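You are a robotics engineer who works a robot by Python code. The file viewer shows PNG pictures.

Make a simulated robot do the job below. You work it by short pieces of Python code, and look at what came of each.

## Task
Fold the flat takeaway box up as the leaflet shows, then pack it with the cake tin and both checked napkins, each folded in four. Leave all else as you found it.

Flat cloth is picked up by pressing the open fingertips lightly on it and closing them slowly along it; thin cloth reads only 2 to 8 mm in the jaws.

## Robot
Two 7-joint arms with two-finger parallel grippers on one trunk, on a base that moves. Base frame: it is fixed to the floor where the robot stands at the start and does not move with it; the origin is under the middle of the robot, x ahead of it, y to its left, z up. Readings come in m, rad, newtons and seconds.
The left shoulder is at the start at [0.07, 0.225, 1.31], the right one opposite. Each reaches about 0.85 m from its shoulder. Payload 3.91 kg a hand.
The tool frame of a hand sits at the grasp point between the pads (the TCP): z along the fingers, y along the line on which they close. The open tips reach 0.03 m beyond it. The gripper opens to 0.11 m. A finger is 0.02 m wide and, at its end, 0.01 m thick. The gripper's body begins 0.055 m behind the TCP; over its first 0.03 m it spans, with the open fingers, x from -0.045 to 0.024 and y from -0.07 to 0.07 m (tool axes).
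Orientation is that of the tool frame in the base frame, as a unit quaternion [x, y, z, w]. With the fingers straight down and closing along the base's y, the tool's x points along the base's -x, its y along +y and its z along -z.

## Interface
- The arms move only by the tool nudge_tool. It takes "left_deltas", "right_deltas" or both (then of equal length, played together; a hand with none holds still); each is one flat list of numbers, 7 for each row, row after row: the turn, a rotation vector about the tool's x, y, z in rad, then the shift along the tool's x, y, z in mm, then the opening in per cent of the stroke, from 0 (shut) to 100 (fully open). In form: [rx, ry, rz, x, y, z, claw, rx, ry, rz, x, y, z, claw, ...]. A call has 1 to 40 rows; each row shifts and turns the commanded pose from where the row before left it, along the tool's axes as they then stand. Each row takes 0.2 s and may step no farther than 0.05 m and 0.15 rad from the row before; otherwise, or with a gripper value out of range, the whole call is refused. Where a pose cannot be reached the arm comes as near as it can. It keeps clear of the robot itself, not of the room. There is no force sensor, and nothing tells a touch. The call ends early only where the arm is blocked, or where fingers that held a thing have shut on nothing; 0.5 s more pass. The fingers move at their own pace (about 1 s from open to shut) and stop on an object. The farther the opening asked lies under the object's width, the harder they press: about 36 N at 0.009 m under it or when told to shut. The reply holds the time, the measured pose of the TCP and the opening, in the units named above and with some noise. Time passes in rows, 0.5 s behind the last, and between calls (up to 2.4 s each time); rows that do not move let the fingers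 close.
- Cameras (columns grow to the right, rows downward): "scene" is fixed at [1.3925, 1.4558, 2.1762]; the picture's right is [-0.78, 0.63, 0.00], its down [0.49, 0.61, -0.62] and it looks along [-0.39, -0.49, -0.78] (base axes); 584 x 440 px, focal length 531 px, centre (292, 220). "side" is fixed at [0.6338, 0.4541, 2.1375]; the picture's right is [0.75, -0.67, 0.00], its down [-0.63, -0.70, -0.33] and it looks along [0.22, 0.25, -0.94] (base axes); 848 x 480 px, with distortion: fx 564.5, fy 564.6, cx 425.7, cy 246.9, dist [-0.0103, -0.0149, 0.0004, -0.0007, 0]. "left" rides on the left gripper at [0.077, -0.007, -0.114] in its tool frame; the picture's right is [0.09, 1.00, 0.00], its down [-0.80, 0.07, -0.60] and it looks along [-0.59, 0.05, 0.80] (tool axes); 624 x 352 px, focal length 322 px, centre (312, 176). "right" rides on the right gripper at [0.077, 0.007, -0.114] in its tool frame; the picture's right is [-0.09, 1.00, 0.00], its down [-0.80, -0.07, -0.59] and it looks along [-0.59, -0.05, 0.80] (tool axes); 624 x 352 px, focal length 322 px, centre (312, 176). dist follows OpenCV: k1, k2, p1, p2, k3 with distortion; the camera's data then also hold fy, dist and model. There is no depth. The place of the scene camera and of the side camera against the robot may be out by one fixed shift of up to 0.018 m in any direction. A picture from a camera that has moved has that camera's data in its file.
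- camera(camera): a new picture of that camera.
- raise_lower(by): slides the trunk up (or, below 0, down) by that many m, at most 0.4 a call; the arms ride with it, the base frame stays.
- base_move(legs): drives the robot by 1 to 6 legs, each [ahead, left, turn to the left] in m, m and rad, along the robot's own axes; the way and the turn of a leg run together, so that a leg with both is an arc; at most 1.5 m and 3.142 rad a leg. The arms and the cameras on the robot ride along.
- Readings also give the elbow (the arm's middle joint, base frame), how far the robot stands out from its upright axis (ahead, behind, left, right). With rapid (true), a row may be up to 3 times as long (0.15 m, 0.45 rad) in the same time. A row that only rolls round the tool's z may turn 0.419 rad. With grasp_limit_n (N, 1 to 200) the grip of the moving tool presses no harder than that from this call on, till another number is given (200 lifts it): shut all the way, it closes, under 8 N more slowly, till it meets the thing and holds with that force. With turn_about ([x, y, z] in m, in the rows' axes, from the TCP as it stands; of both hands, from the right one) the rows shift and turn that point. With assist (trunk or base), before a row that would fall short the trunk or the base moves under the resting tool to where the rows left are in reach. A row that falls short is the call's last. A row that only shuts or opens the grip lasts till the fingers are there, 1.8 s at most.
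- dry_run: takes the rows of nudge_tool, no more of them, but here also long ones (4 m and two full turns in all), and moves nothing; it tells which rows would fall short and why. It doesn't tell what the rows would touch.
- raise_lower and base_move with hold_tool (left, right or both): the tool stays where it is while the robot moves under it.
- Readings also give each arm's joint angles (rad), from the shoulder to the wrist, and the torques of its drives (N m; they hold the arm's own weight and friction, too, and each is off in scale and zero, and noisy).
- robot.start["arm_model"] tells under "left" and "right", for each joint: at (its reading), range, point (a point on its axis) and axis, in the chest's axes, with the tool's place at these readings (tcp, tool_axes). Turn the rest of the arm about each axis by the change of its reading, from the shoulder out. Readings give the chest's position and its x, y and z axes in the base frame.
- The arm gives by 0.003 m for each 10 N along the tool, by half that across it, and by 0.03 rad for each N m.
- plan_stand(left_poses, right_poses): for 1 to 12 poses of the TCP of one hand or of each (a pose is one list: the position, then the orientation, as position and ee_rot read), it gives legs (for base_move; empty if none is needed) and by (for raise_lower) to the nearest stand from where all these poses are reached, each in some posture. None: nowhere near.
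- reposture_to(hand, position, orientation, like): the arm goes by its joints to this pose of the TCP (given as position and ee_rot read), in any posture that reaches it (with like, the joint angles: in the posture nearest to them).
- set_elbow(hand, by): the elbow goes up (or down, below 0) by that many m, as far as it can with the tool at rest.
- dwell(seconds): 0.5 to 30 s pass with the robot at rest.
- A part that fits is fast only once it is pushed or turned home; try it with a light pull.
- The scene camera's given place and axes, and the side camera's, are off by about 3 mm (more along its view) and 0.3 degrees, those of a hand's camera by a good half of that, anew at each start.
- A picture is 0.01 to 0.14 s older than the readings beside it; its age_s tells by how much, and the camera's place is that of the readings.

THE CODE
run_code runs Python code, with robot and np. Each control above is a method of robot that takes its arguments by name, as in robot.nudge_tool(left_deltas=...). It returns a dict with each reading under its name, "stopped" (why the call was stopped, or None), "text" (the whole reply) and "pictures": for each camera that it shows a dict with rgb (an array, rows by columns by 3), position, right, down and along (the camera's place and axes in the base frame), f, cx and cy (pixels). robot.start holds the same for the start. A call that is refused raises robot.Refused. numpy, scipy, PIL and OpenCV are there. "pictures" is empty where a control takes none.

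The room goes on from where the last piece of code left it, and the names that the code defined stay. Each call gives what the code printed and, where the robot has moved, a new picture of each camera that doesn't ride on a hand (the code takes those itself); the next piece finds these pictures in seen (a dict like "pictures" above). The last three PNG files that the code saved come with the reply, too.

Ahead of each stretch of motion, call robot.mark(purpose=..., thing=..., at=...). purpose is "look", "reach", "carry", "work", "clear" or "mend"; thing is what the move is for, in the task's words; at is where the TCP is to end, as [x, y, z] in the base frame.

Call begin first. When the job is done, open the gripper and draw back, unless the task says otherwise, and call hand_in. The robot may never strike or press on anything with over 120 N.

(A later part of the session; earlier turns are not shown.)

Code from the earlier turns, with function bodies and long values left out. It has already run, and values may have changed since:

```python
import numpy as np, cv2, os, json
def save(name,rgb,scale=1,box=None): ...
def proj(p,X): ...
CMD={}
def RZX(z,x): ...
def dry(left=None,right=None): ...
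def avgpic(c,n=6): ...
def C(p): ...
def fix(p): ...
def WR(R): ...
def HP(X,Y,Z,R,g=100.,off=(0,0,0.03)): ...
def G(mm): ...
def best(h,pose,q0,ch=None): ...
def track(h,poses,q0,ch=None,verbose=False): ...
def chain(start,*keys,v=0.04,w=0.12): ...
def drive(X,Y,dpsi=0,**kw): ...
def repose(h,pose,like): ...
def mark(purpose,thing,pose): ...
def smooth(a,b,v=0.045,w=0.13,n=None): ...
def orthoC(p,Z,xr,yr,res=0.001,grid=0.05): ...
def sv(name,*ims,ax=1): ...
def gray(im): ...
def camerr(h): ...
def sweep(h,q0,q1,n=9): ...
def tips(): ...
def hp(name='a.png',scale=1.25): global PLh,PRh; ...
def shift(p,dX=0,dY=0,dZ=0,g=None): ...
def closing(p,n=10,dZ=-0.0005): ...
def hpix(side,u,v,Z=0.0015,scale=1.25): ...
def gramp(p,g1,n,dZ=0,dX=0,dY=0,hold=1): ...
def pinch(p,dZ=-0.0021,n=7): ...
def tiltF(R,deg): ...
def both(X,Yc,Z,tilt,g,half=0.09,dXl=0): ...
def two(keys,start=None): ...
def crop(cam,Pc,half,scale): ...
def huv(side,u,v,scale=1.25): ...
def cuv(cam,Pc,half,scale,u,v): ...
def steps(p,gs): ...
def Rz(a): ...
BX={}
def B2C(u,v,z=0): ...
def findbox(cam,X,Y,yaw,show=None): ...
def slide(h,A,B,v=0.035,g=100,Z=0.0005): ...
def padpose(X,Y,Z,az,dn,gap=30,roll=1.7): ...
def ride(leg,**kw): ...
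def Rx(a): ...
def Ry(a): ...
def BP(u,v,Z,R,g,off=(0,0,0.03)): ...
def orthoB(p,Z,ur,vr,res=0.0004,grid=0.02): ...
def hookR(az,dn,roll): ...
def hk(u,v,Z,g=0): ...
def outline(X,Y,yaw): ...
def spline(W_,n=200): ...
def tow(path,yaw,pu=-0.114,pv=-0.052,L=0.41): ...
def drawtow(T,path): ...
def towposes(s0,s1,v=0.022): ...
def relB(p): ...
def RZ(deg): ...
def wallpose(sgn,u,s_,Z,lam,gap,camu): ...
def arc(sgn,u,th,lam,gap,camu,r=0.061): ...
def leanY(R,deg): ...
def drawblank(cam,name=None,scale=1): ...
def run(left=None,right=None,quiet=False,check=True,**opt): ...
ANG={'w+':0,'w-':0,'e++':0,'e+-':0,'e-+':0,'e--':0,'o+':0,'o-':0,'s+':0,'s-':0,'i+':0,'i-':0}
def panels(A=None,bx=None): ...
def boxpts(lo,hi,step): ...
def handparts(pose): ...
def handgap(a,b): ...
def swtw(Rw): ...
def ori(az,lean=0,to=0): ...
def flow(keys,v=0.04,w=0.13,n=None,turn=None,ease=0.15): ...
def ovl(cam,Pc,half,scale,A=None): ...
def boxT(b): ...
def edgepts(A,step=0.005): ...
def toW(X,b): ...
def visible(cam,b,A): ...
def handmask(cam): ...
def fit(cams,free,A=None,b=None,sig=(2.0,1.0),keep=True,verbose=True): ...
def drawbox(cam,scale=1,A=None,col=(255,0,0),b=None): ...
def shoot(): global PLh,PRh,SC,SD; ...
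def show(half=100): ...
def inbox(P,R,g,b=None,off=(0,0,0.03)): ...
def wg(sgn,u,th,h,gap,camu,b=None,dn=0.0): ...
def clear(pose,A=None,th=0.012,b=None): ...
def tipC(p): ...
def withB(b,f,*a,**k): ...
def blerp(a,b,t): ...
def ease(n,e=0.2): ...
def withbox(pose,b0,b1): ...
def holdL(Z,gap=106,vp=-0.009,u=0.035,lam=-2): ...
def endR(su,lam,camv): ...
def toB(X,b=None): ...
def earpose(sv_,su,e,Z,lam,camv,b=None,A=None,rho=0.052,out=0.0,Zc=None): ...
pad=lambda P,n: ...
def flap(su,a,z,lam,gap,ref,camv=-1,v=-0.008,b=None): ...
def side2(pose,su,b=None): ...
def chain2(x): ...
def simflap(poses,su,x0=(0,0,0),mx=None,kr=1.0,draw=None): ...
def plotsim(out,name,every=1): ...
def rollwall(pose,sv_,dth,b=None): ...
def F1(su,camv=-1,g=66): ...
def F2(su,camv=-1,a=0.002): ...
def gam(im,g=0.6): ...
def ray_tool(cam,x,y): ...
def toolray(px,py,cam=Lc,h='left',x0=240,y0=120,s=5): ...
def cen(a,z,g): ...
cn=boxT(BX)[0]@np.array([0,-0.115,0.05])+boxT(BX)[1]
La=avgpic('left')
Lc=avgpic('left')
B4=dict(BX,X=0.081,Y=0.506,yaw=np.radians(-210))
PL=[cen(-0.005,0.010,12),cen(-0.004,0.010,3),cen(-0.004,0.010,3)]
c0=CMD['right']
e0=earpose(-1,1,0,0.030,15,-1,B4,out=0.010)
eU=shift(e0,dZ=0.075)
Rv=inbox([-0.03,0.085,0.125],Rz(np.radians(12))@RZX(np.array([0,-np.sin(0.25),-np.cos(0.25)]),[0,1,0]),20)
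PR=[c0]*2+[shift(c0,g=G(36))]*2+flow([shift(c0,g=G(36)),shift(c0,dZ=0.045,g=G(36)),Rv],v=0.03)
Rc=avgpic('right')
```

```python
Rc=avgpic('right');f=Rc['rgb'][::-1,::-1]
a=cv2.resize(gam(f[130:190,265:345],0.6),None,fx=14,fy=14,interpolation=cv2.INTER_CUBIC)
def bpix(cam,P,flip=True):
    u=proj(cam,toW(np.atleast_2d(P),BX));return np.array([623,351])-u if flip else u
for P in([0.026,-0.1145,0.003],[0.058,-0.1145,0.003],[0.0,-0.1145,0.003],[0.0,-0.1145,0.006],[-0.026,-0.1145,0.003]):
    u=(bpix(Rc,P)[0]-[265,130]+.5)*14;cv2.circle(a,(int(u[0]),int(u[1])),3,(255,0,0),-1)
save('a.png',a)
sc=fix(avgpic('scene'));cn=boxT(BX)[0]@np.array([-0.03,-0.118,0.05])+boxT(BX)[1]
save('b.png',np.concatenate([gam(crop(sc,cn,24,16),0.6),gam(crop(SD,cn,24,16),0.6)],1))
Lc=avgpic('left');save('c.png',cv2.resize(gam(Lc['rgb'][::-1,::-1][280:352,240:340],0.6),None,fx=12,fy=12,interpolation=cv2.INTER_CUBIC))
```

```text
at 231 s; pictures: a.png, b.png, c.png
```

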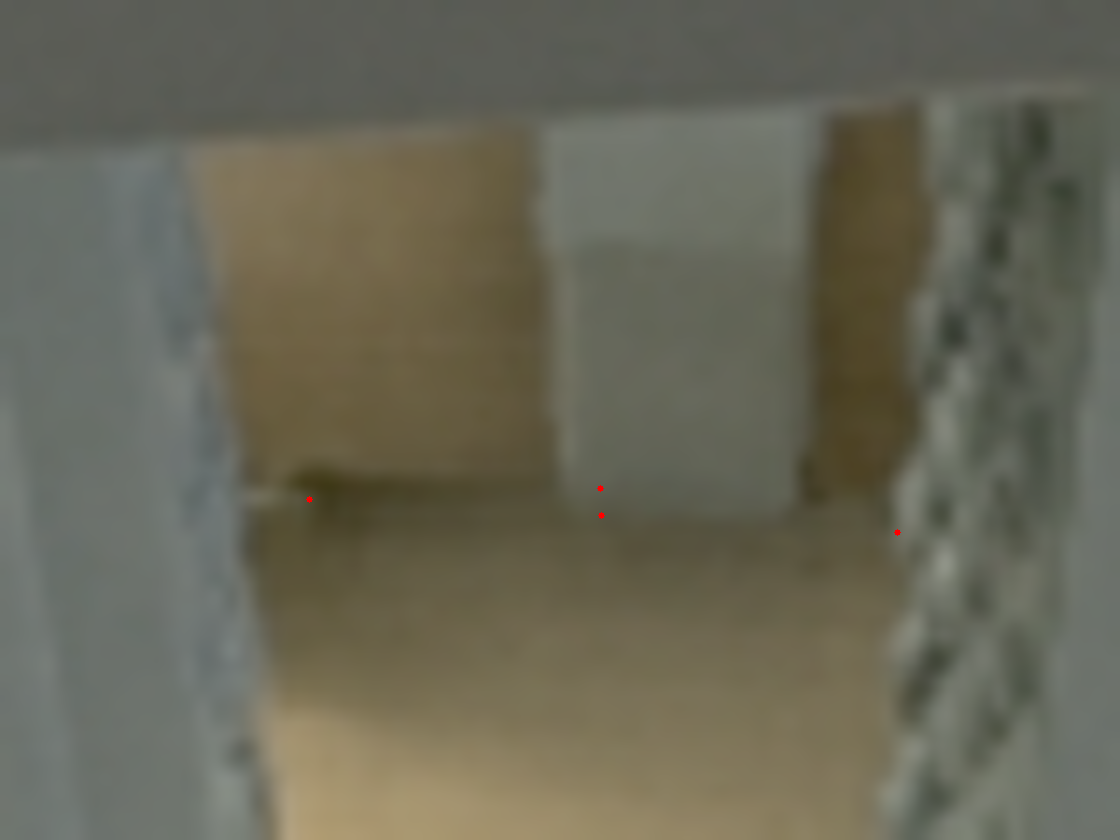

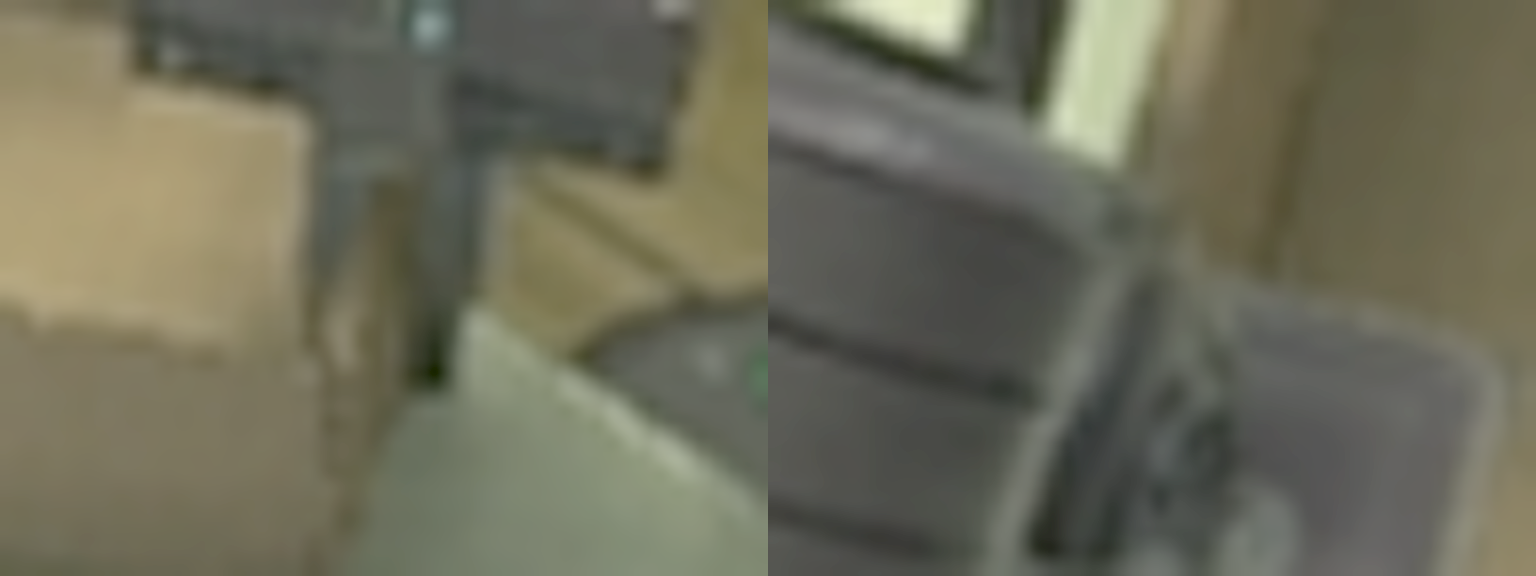

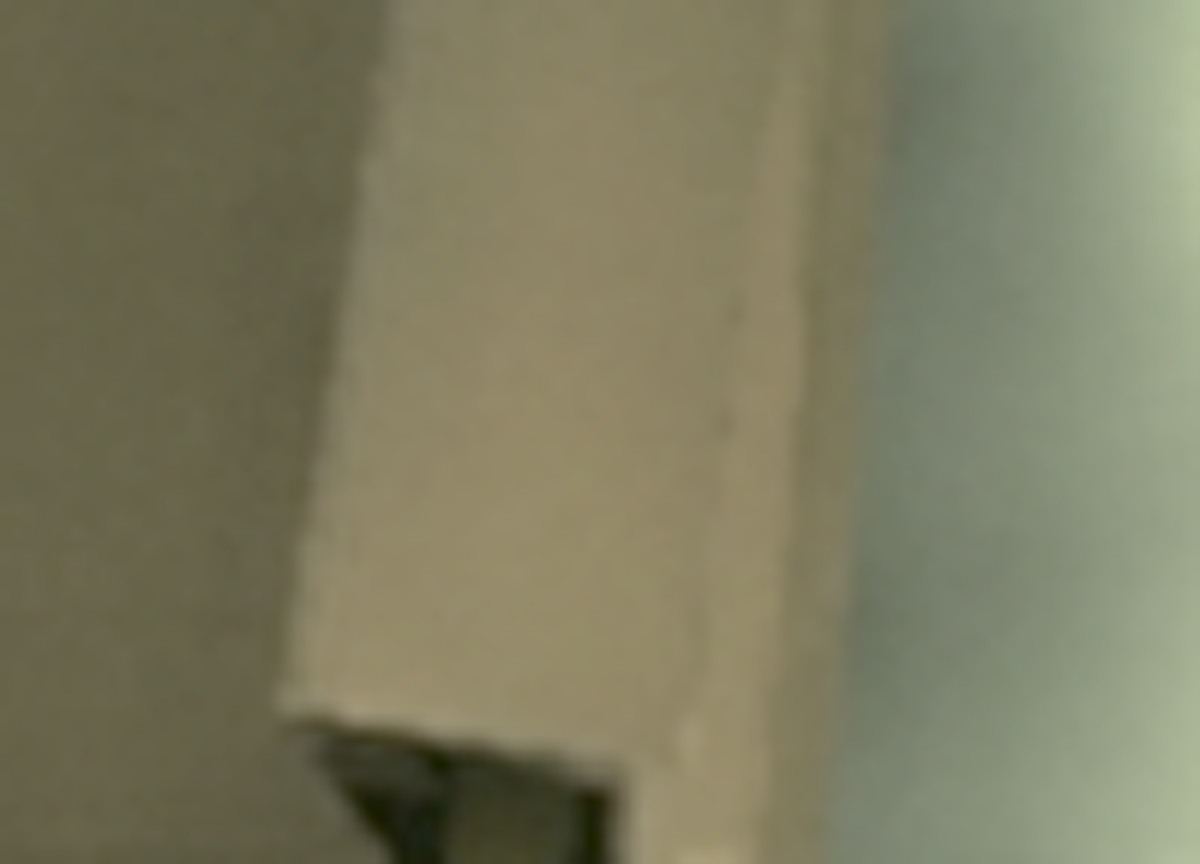

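```python
B1=dict(BX);B4=dict(BX,X=0.081,Y=0.506,yaw=np.radians(-210))
ts=ease(12)
TL=[withbox(CMD['left'],B1,blerp(B1,B4,t)) for t in ts]
e0=earpose(-1,1,0,0.030,15,-1,B4,out=0.010);eU=shift(e0,dZ=0.072)
PR=flow([CMD['right'],eU],n=12)
for a,b,t in zip(TL,PR,ts):
    bb=blerp(B1,B4,t);X,D,own,P=edgepts(ANG);Rb,tt=boxT(bb);Xc=X@Rb.T+tt
    print(tipC(a),tipC(b),clear(b,b=bb),handgap(a,b),'Ymin %.3f'%Xc[:,1].min())
print(dry(TL,PR))
mark('carry','takeaway box (turn its open end to the right hand)',TL[-1])
r=run(TL,PR);BX.update(B4)
shoot();fit([SC,SD,PLh,PRh],['X','Y','yaw','w-','w+'],sig=(2,0.8));show()
```

```text
[ 38. 593.  10.] [151. 419. 124.]  0.123 Ymin 0.207
[ 46. 598.  10.] [145. 408. 122.]  0.126 Ymin 0.204
[ 58. 604.  10.] [138. 398. 120.]  0.124 Ymin 0.204
[ 70. 608.  10.] [132. 387. 118.]  0.124 Ymin 0.206
[ 82. 612.  10.] [125. 376. 116.]  0.126 Ymin 0.212
[ 94. 614.  10.] [119. 366. 114.]  0.132 Ymin 0.220
[106. 614.  10.] [112. 355. 111.]  0.139 Ymin 0.217
[117. 614.  10.] [106. 344. 109.]  0.147 Ymin 0.216
[128. 612.  10.] [ 99. 333. 107.]  0.157 Ymin 0.219
[139. 609.  10.] [ 93. 323. 105.]  0.168 Ymin 0.224
[147. 606.  10.] [ 87. 312. 103.]  0.179 Ymin 0.230
[150. 605.  10.] [ 84. 308. 102.]  0.184 Ymin 0.233
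every row is in reach
left [0.5959 0.6154 0.9203] err [ 1.8 -1.   0.3] ang 0.007 gap 0.0088 q [1.58, 0.106, -2.208, 0.911, -1.047, 0.379, -1.192] tq [14.27, -1.19, 3.91, -2.27, -0.23, 0.05, 0.07]
right [0.5532 0.3066 1.0111] err [-0.  -0.4  0.1] ang 0.006 gap 0.0 q [1.843, 0.801, -2.112, 1.703, -0.942, 0.173, -0.126] tq [17.71, -2.27, 9.22, -1.37, 0.34, -0.3, -0.1]
t 234.2 base [0.0017, 0.4525, 0.095] chest z 1.317 out [0.7, 0.26, 0.32, 0.51]
{'X': 83.8, 'Y': 501.6, 'yaw': -209.3, 'w-': 88.6, 'w+': 83.8}
at 234 s; pictures: scene, side, b.png, c.png, a.png
```

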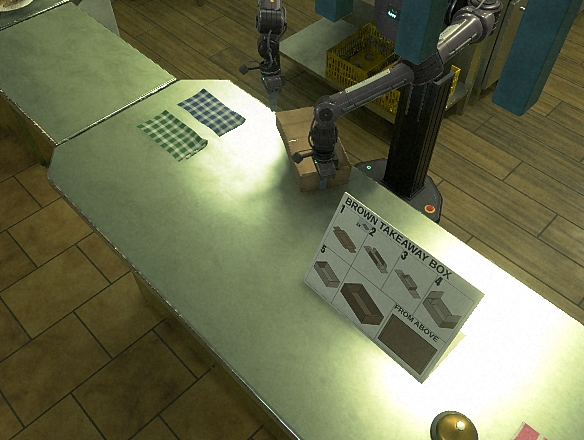

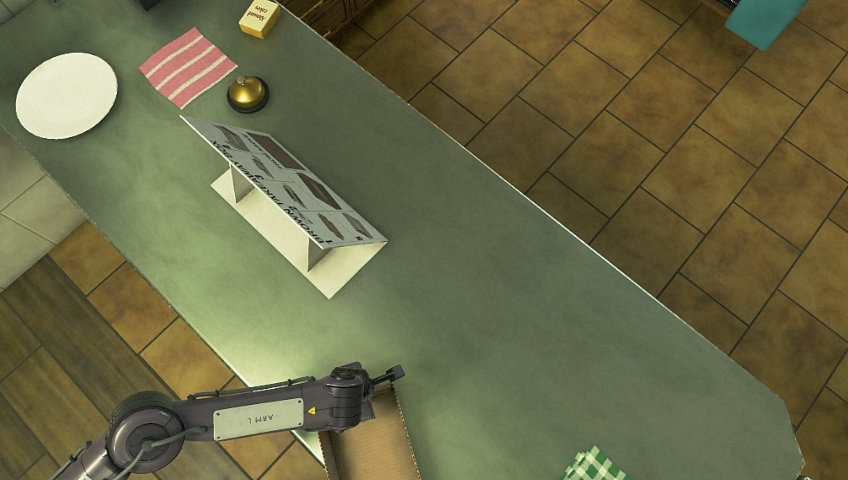

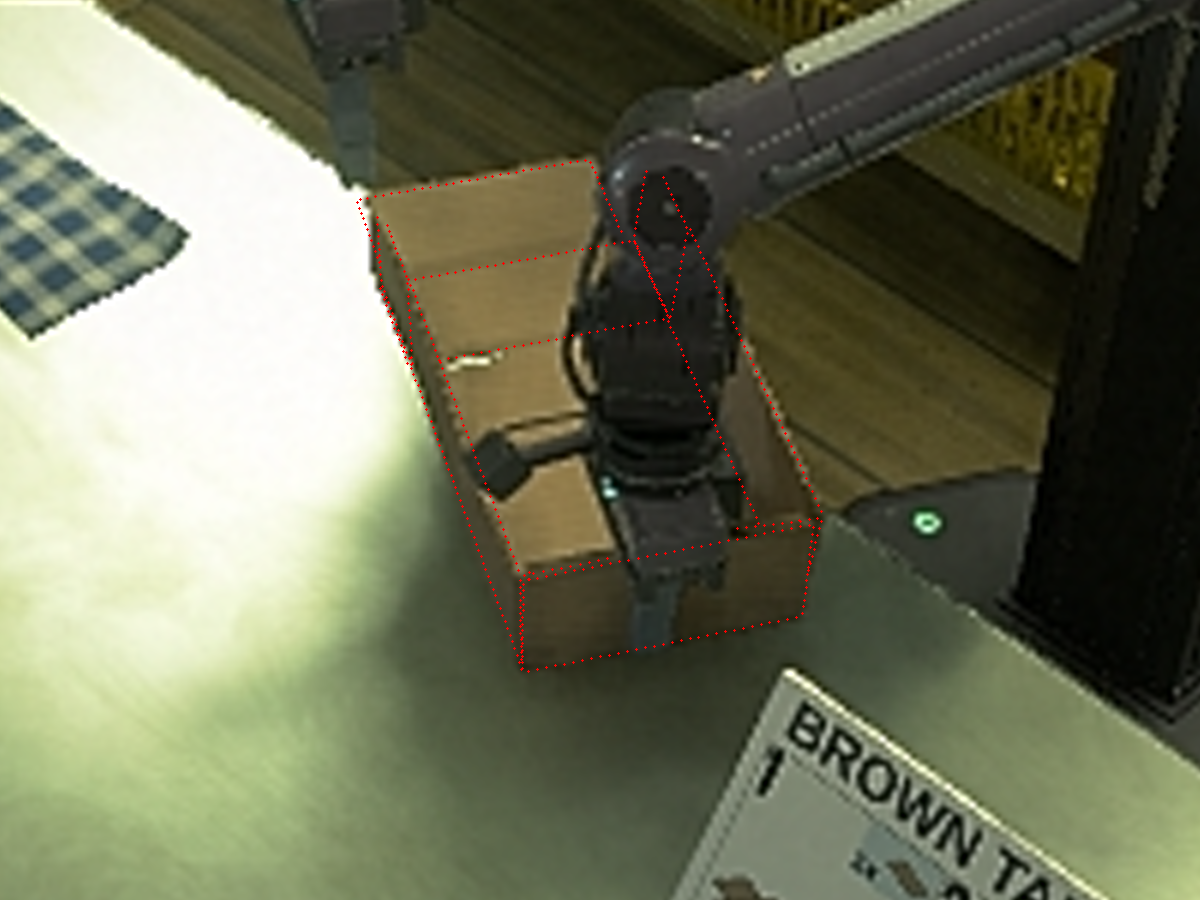

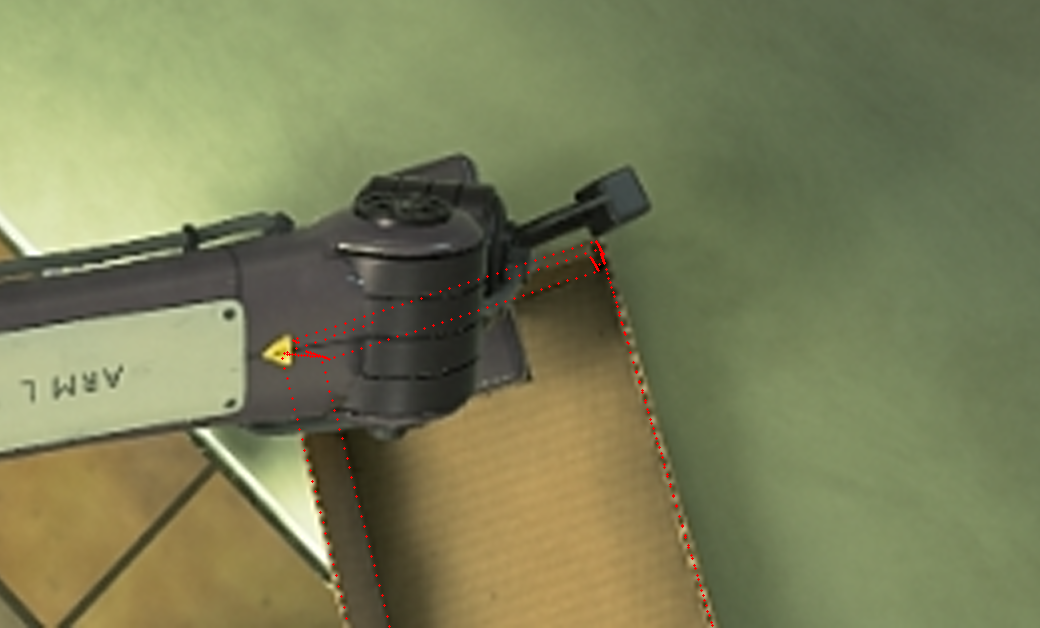

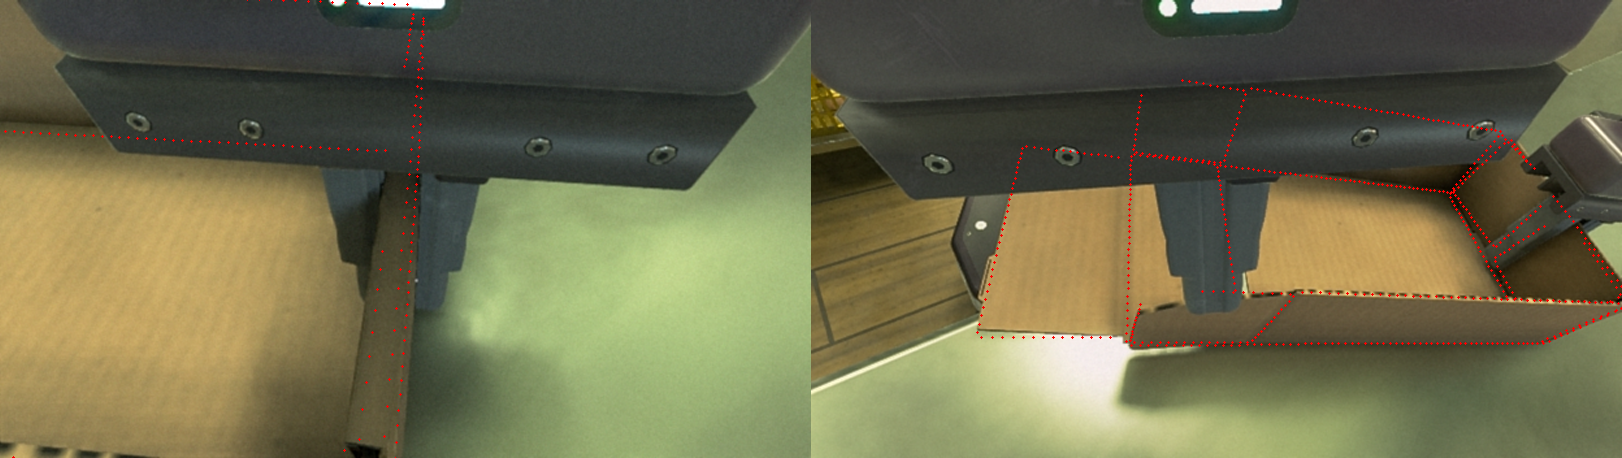

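```python
A_,b_=fit([SC,SD,PLh,PRh],['X','Y','yaw','Z','tu','tv','w-','w+'],sig=(1.5,0.8),keep=False)
Rc=avgpic('right')
def onpanel(cam,nm,half=0.0015,s=8,A=None,b=None,rng=(-0.03,0.09,-0.012,0.085)):
    o,a1,l1,a2,lo,hi=panels(A)[nm];n=np.cross(a1,a2);Rb,t=boxT(dict(BX,**(b or {})));c=Rb.T@(C(cam['position'])-t);n=n*np.sign((c-o)@n)
    xs=np.arange(rng[0],rng[1],0.001/s);ys=np.arange(rng[3],rng[2],-0.001/s);Xg,Yg=np.meshgrid(xs,ys)
    X=o+n*half+Xg.reshape(-1,1)*a1+Yg.reshape(-1,1)*a2;u=proj(cam,toW(X,dict(BX,**(b or {})))).astype(np.float32).reshape(*Xg.shape,2)
    im=cv2.remap(cam['rgb'],u[...,0],u[...,1],cv2.INTER_CUBIC)
    for x in np.arange(-0.02,0.09,0.01): 
        for y in np.arange(0,0.085,0.01): cv2.circle(im,(int((x-rng[0])*1000*s),int((rng[3]-y)*1000*s)),2,(255,0,0),-1)
    return im
save('a.png',gam(onpanel(Rc,'e-+',A=A_,b=b_),0.7))
save('b.png',cv2.resize(gam(Rc['rgb'][::-1,::-1][190:320,220:420],0.7),None,fx=7,fy=7,interpolation=cv2.INTER_CUBIC))
save('c.png',cv2.resize(gam(Rc['rgb'][::-1,::-1][90:280,450:624],0.55),None,fx=6,fy=6,interpolation=cv2.INTER_CUBIC))
```

```text
{'X': 84.7, 'Y': 501.1, 'yaw': -209.1, 'Z': 3.7, 'tu': -0.0, 'tv': -0.9, 'w-': 86.5, 'w+': 84.3}
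at 234 s; pictures: a.png, b.png, c.png
```

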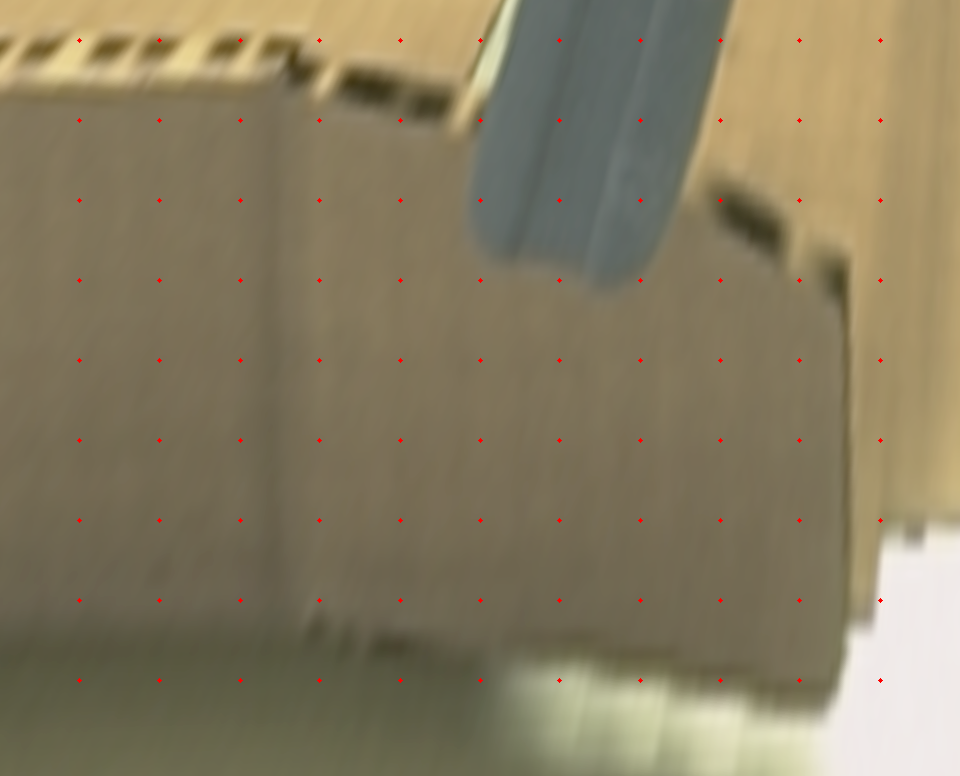

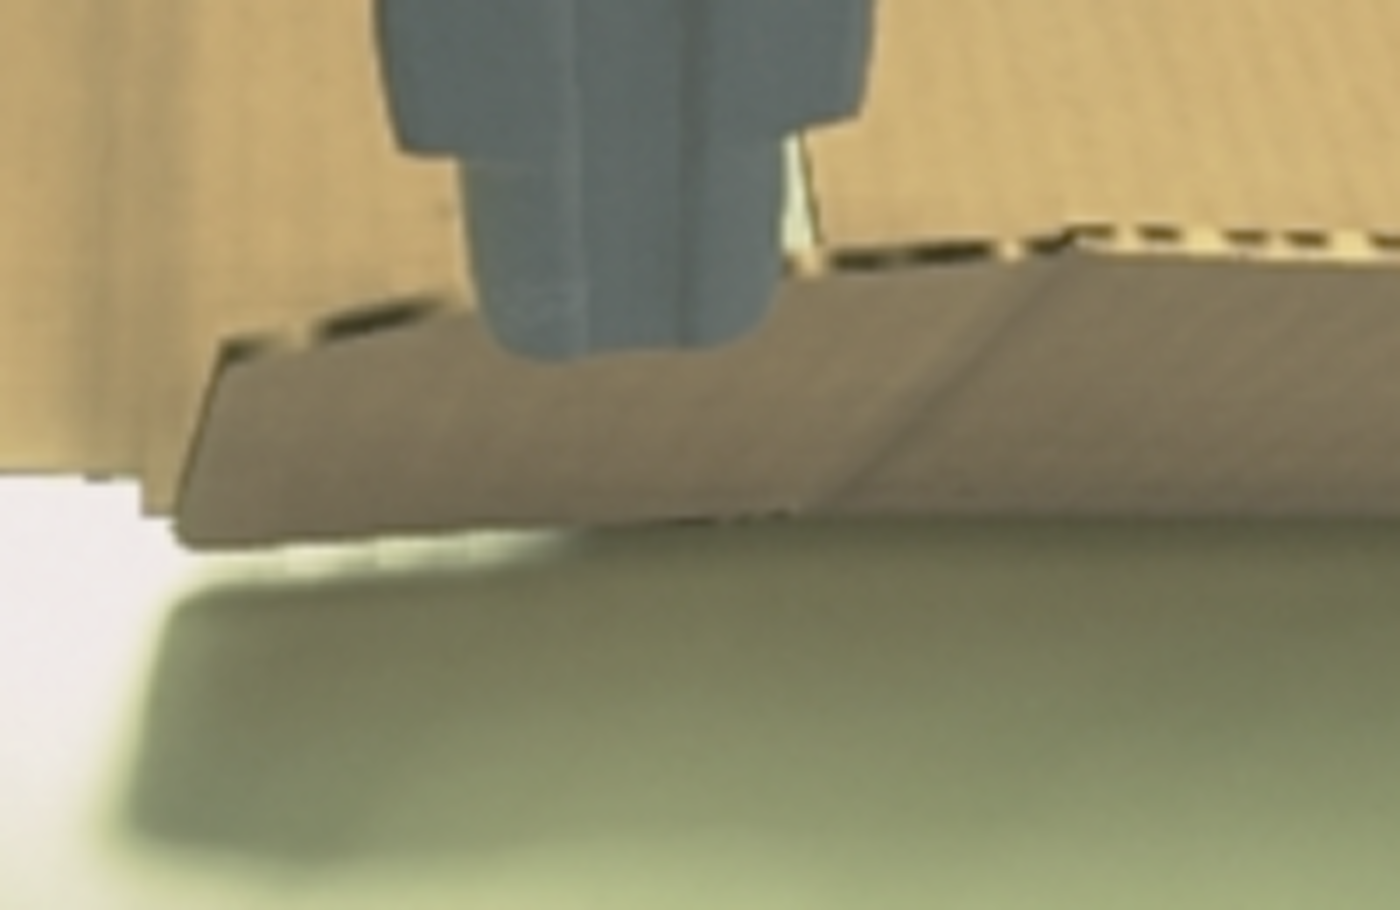

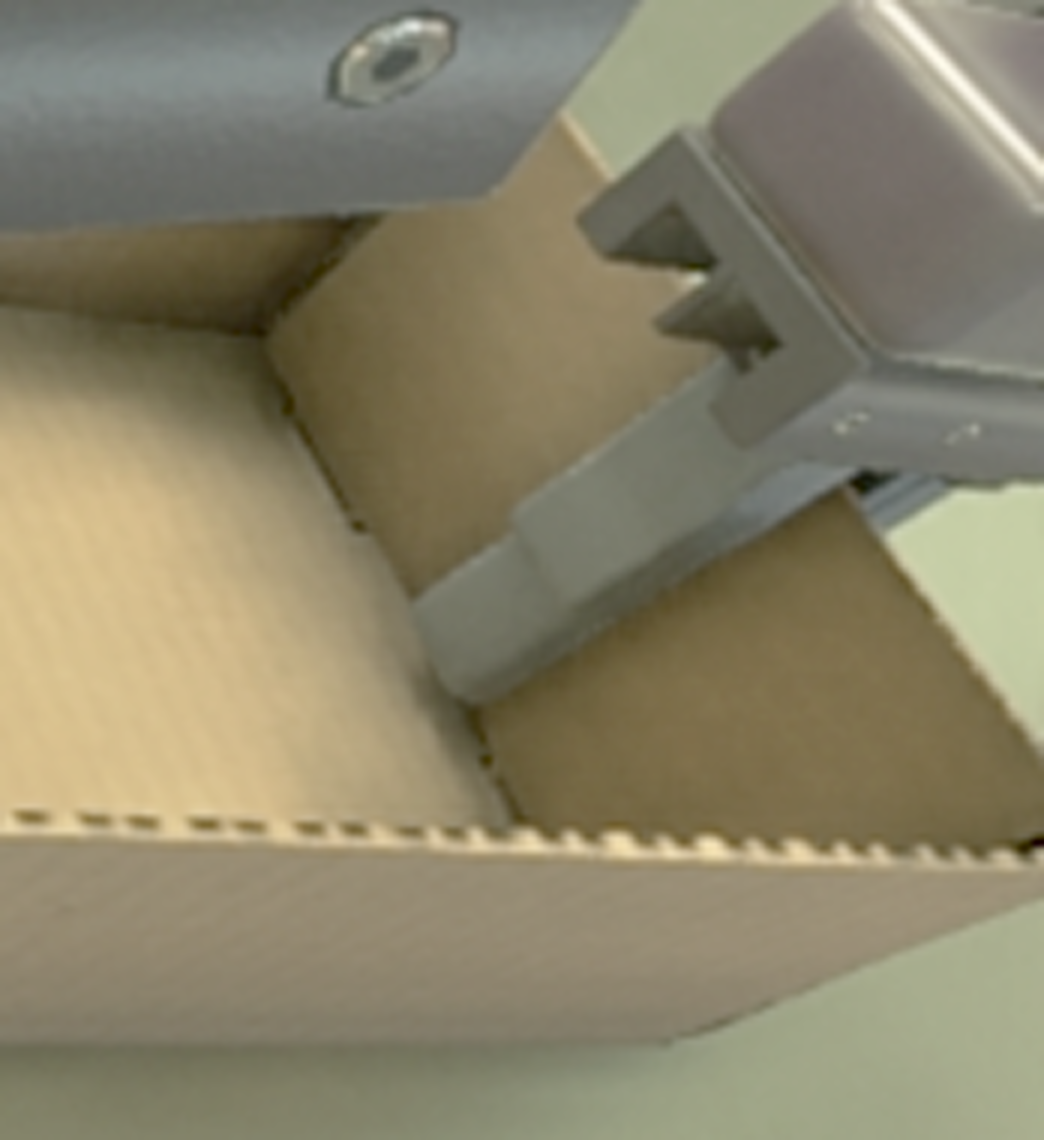

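```python
cL=CMD['left']
e0=earpose(-1,1,0,0.030,15,-1,A={'w-':82},out=0.010)
PD=flow([CMD['right'],shift(e0,dZ=0.035),e0],v=0.016)
PL=[shift(cL,g=G(14))]*3+[shift(cL,g=0)]*3
for p in PD: print(tipC(p),clear(p,{'w-':81,'e-+':-4}))
mark('reach','ears at the other end of the box',e0)
r=run(PL,PD)
shoot();fit([SC,SD,PLh,PRh],['X','Y','yaw','w-','w+'],A={'w-':84},sig=(2,0.8))
es=[8,25,43,61,79,96,111,124,135,141]
E1=[earpose(-1,1,e,0.030,15,-1) for e in es]
for e,p in zip(es,E1): print(e,tipC(p),toB(C(p[0]+p[1][:,2]*0.03)).round(3),clear(p,{'e-+':e}),handgap(p,CMD['left']))
mark('work','fold in the ears of the box',E1[-1])
r=run(None,E1)
shoot();fit([SC,SD,PLh,PRh],['X','Y','yaw','w-','e-+'],A={'e-+':138},sig=(3,1.5,0.8));show()
```

```text
[ 87. 305.  95.] 
[ 92. 302.  84.] f+:e-+ 10
[ 95. 300.  73.] f+:e-+ 4 f-:e-+ 5
[ 96. 299.  62.] f+:e-+ 5 f-:e-+ 5
[ 96. 299.  50.] f+:e-+ 4 f-:e-+ 5
[ 96. 299.  38.] f+:e-+ 4 f-:e-+ 5
[ 96. 299.  30.] f+:e-+ 4 f-:e-+ 5
left [0.5953 0.6155 0.9207] err [ 1.2 -0.9  0.7] ang 0.002 gap 0.0085 q [1.581, 0.113, -2.204, 0.923, -1.044, 0.37, -1.189] tq [14.21, -1.39, 4.02, -2.1, -0.27, -0.04, 0.1]
right [0.5662 0.2995 0.9393] err [-0.1 -0.4  0.3] ang 0.002 gap 0.0 q [1.677, 0.74, -2.142, 1.55, -0.817, 0.147, -0.222] tq [19.39, -1.75, 8.99, -1.13, 0.39, -0.29, -0.1]
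t 236.2 base [0.0017, 0.4525, 0.095] chest z 1.317 out [0.7, 0.26, 0.32, 0.5]
{'X': 84.6, 'Y': 503.7, 'yaw': -208.4, 'w-': 76.2, 'w+': 84.6}
8 [ 91. 303.  30.] [-0.101  0.173  0.03 ] f+:e-+ 4 f-:e-+ 1 0.179
25 [ 75. 309.  30.] [-0.084  0.176  0.03 ] f+:e-+ 8 f-:e-+ 1 0.18
43 [ 59. 323.  30.] [-0.064  0.171  0.03 ] f-:e-+ -0 0.175
61 [ 50. 339.  30.] [-0.048  0.161  0.03 ] f-:e-+ 0 0.165
79 [ 47. 359.  30.] [-0.036  0.145  0.03 ] f-:e-+ 0 0.149
96 [ 50. 377.  30.] [-0.03   0.128  0.03 ] f-:e-+ -0 0.131
111 [ 57. 389.  30.] [-0.03   0.114  0.03 ] f+:e-+ 10 f-:e-+ -0 0.118
124 [ 65. 399.  30.] [-0.033  0.102  0.03 ] f+:e-+ 8 f-:e-+ -0 0.105
135 [ 73. 405.  30.] [-0.037  0.092  0.03 ] f+:e-+ 6 f-:e-+ 0 0.096
141 [ 78. 408.  30.] [-0.04   0.087  0.03 ] f+:e-+ 5 f-:e-+ -0 0.091
left [0.5955 0.616  0.9207] err [ 1.4 -0.4  0.7] ang 0.005 gap 0.0085 q [1.581, 0.112, -2.204, 0.922, -1.045, 0.37, -1.185] tq [14.11, -0.91, 4.45, -1.16, 0.17, 0.02, 0.06]
right [0.5392 0.4061 0.9396] err [ 0.5 -0.1  0.6] ang 0.006 gap 0.0 q [1.63, 0.529, -2.063, 1.58, -0.846, 0.049, -0.009] tq [19.78, -1.17, 9.65, -1.21, 0.64, -0.38, -0.18]
t 238.5 base [0.0017, 0.4525, 0.095] chest z 1.3174 out [0.7, 0.26, 0.32, 0.44]
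{'X': 84.7, 'Y': 505.2, 'yaw': -209.7, 'w-': 75.2, 'e-+': 143.2}
at 239 s; pictures: scene, side, b.png, c.png, a.png
```

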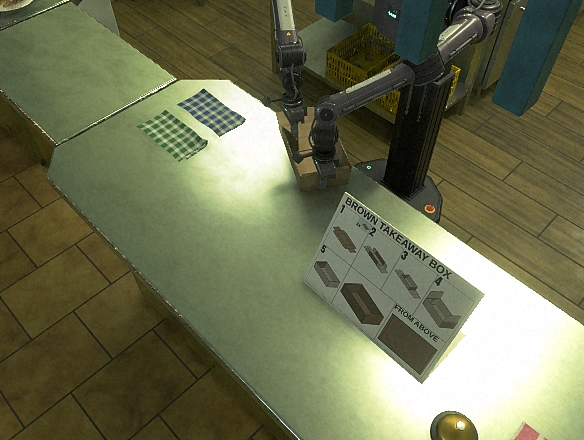

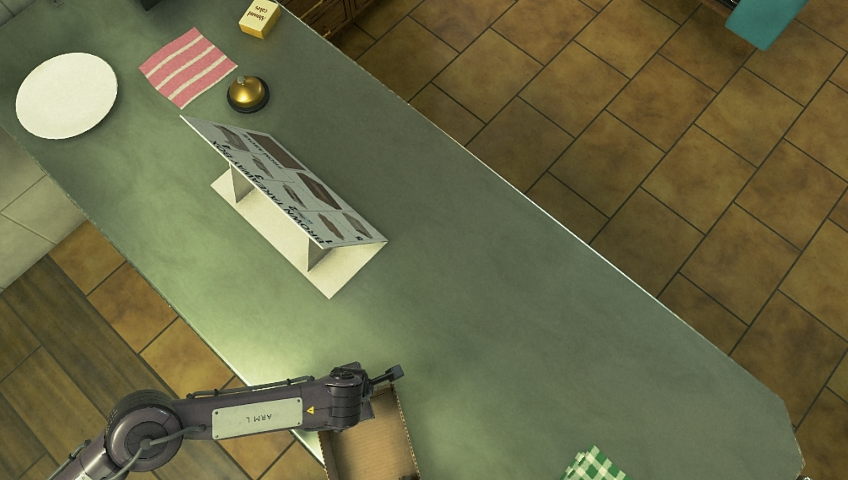

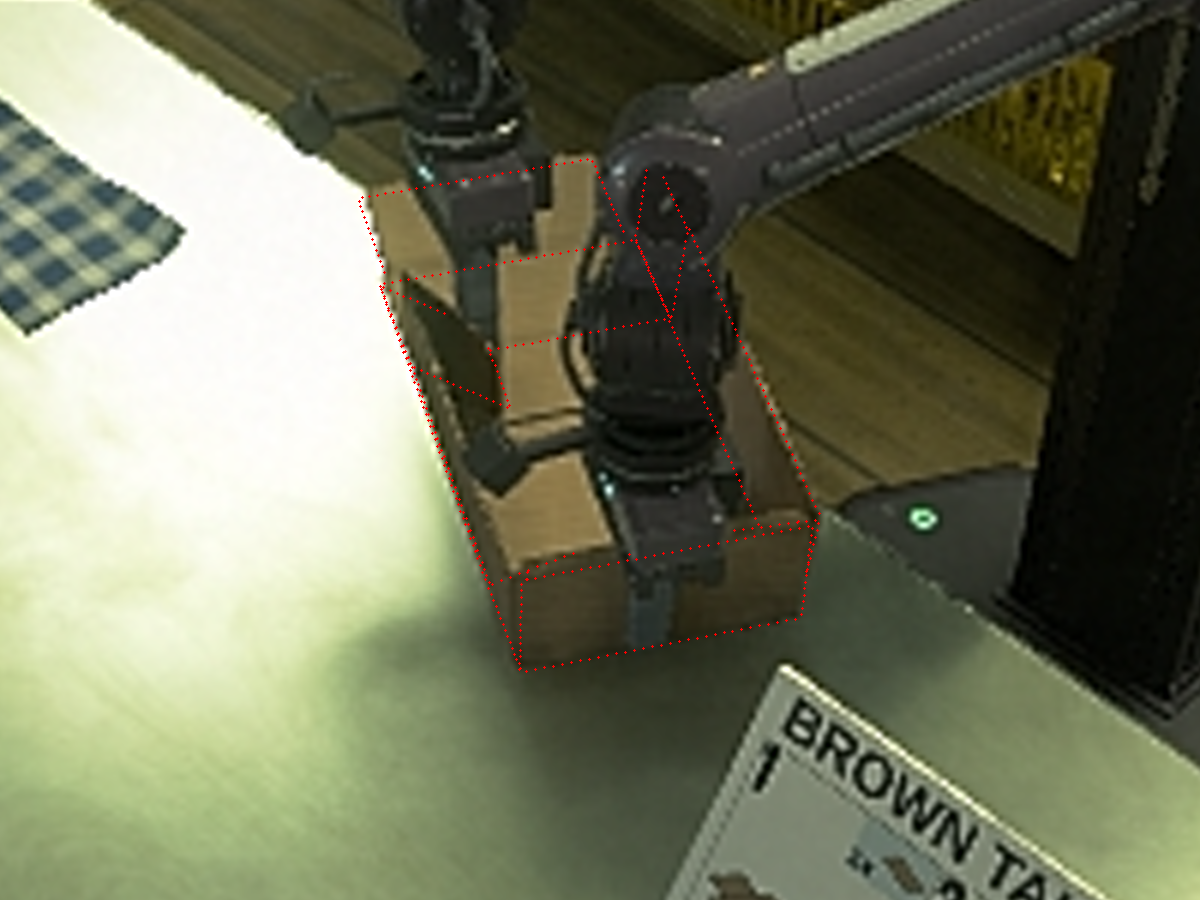

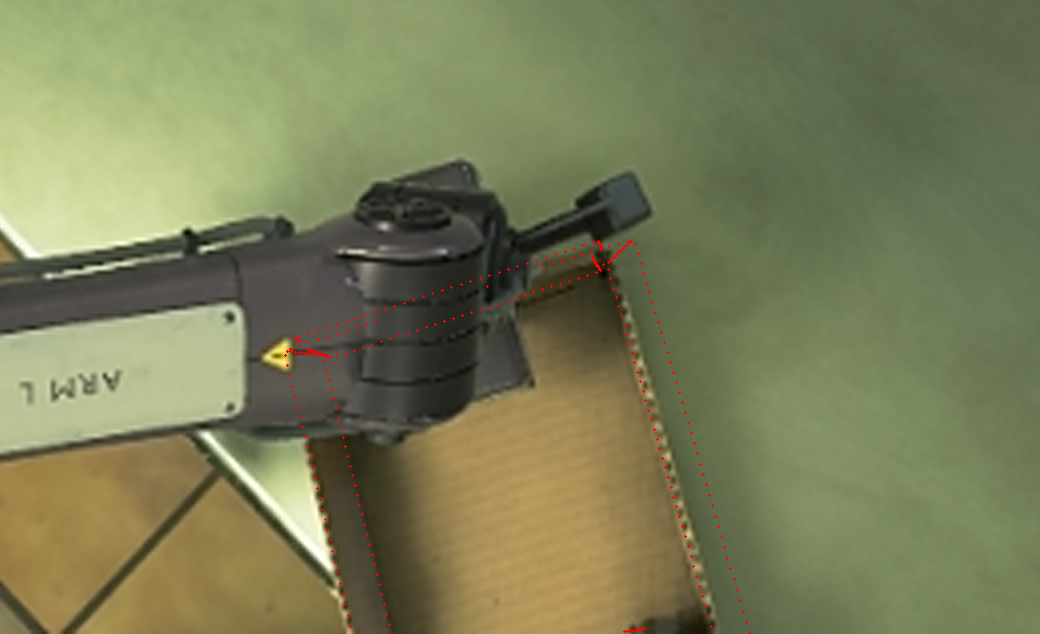

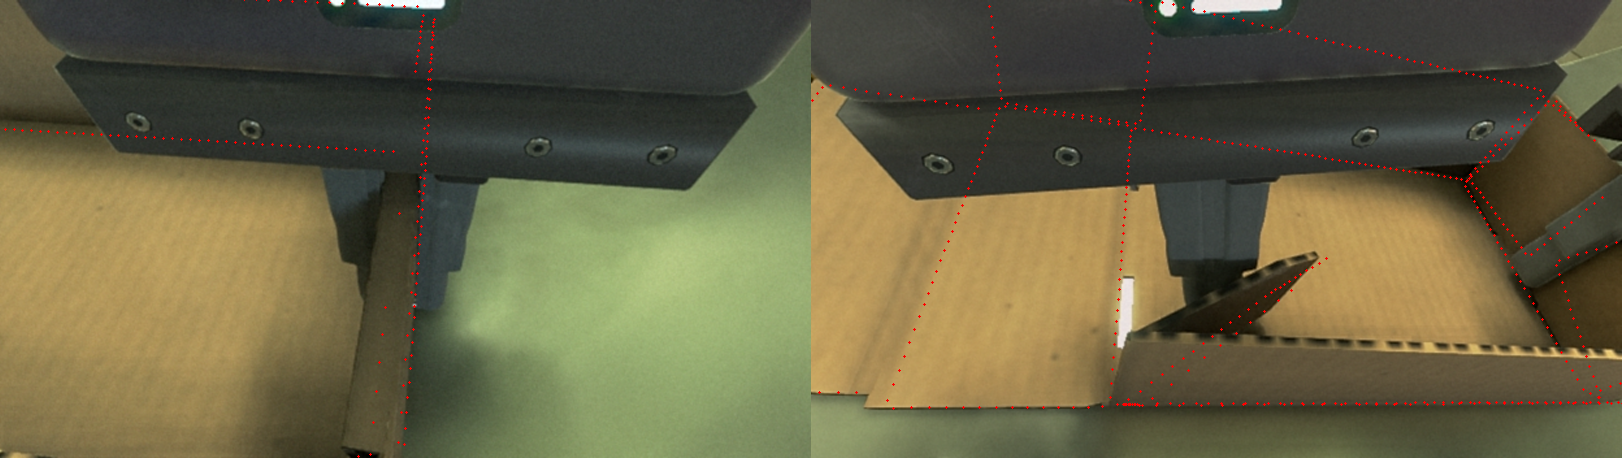

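```python
fit([SC,SD,PLh,PRh],['X','Y','yaw','w-','w+','e-+'],A={'w-':87,'w+':83,'e-+':147},sig=(1.2,0.8))
E1max=ANG['e-+'];ANG['e-+']=75
k1=earpose(-1,1,105,0.034,15,-1,rho=0.055);k2=inbox([-0.012,0.160,0.052],endR(1,15,-1),0)
k3=inbox([0.045,0.175,0.090],endR(1,15,-1),0);k4=inbox([0.100,0.174,0.088],endR(1,15,-1),0)
e0=earpose(1,1,0,0.032,15,-1,out=0.013)
P1=flow([CMD['right'],k1,k2,k3,k4,shift(e0,dZ=0.025),e0],v=0.03)
es=[8,25,43,61,79,96,111,124,135,142]
E2=[earpose(1,1,e,0.032,15,-1) for e in es]
for p in P1: print(tipC(p),toB(C(p[0]+p[1][:,2]*0.03)).round(3),clear(p,{'e++':-4}))
for e,p in zip(es,E2): print(e,tipC(p),clear(p,{'e++':e}),handgap(p,CMD['left']))
print(dry(None,P1+E2))
```

```text
{'X': 84.9, 'Y': 504.8, 'yaw': -209.9, 'w-': 87.9, 'w+': 83.8, 'e-+': 148.4}
[ 68. 404.  30.] [-0.036  0.096  0.03 ] f+:e-+ 1
[ 47. 392.  33.] [-0.023  0.116  0.033] f+:e-+ -1 f-:e-+ 2
[ 31. 373.  40.] [-0.018  0.141  0.04 ] f+:e-+ 2 f-:e-+ -1
[ 15. 360.  52.] [-0.012  0.16   0.052] f-:e-+ 8
[ -3. 364.  68.] [0.006 0.166 0.068] 
[-24. 370.  84.] [0.027 0.171 0.084] 
[-45. 377.  90.] [0.049 0.176 0.09 ] 
[-70. 390.  89.] [0.077 0.176 0.089] 
[-88. 403.  88.] [0.099 0.174 0.088] 
[-95. 411.  68.] [0.109 0.171 0.068] f+:e++ 8 f-:e++ 8
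[-96. 412.  43.] [0.11  0.17  0.043] f+:e++ 8 f-:e++ 9
[-96. 412.  32.] [0.11  0.17  0.032] f+:e++ 8 f-:e++ 9
8 [-80. 401.  32.] f+:e++ 3 f-:e++ 0 0.178
25 [-67. 392.  32.] f+:e++ 8 f-:e++ 0 0.178
43 [-51. 387.  32.] f+:e++ 10 f-:e++ 0 0.174
61 [-33. 388.  32.] f-:e++ 0 0.164
79 [-16. 396.  32.] f-:e++ 0 0.148
96 [ -3. 408.  32.] f-:e++ -0 0.132
111 [  4. 419.  32.] f+:e++ 11 f-:e++ 0 0.119
124 [  9. 430.  32.] f+:e++ 9 f-:e++ -0 0.107
135 [ 10. 441.  32.] f+:e++ 7 f-:e++ 0 0.097
142 [  9. 448.  32.] f+:e++ 6 f-:e++ 0 0.091
every row is in reach
at 239 s; pictures: scene, side
```

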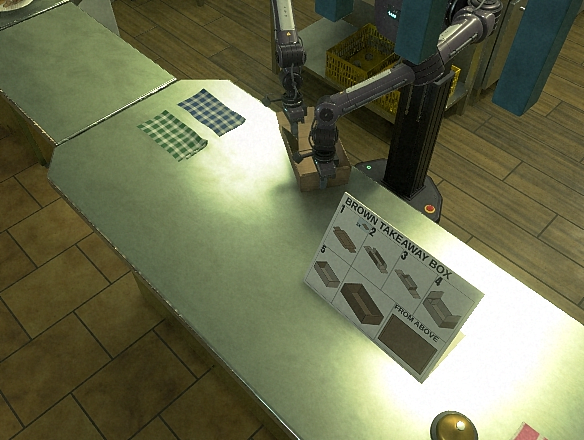

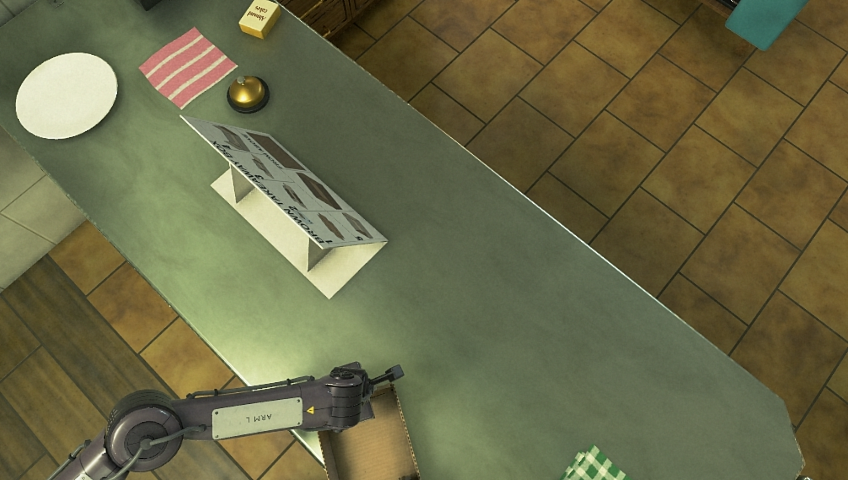

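```python
es=[8,25,43,61,79,96,112,126,138,147]
E2=[earpose(1,1,e,0.032,15,-1) for e in es]
mark('work','fold in the ears of the box',E2[-1])
r=run(None,P1+E2)
shoot();fit([SC,SD,PLh,PRh],['X','Y','yaw','w-','w+','e-+','e++'],A={'e++':146},sig=(2,1.2,0.8));show()
```

```text
left [0.5949 0.6164 0.9206] err [0.8 0.  0.6] ang 0.002 gap 0.0085 q [1.587, 0.115, -2.204, 0.929, -1.049, 0.372, -1.19] tq [14.14, -1.05, 4.38, -1.76, 0.49, 0.22, 0.16]
right [0.4642 0.4451 0.9422] err [-0.4  0.4  1.2] ang 0.008 gap 0.0 q [1.644, 0.499, -2.054, 1.82, -0.867, -0.117, 0.227] tq [17.54, -2.06, 9.04, -0.78, 0.67, -0.31, -0.22]
t 243.5 base [0.0017, 0.4525, 0.095] chest z 1.3147 out [0.7, 0.26, 0.32, 0.43]
{'X': 82.1, 'Y': 503.2, 'yaw': -209.9, 'w-': 84.2, 'w+': 84.6, 'e-+': 76.0, 'e++': 146.3}
at 244 s; pictures: scene, side, b.png, c.png, a.png
```

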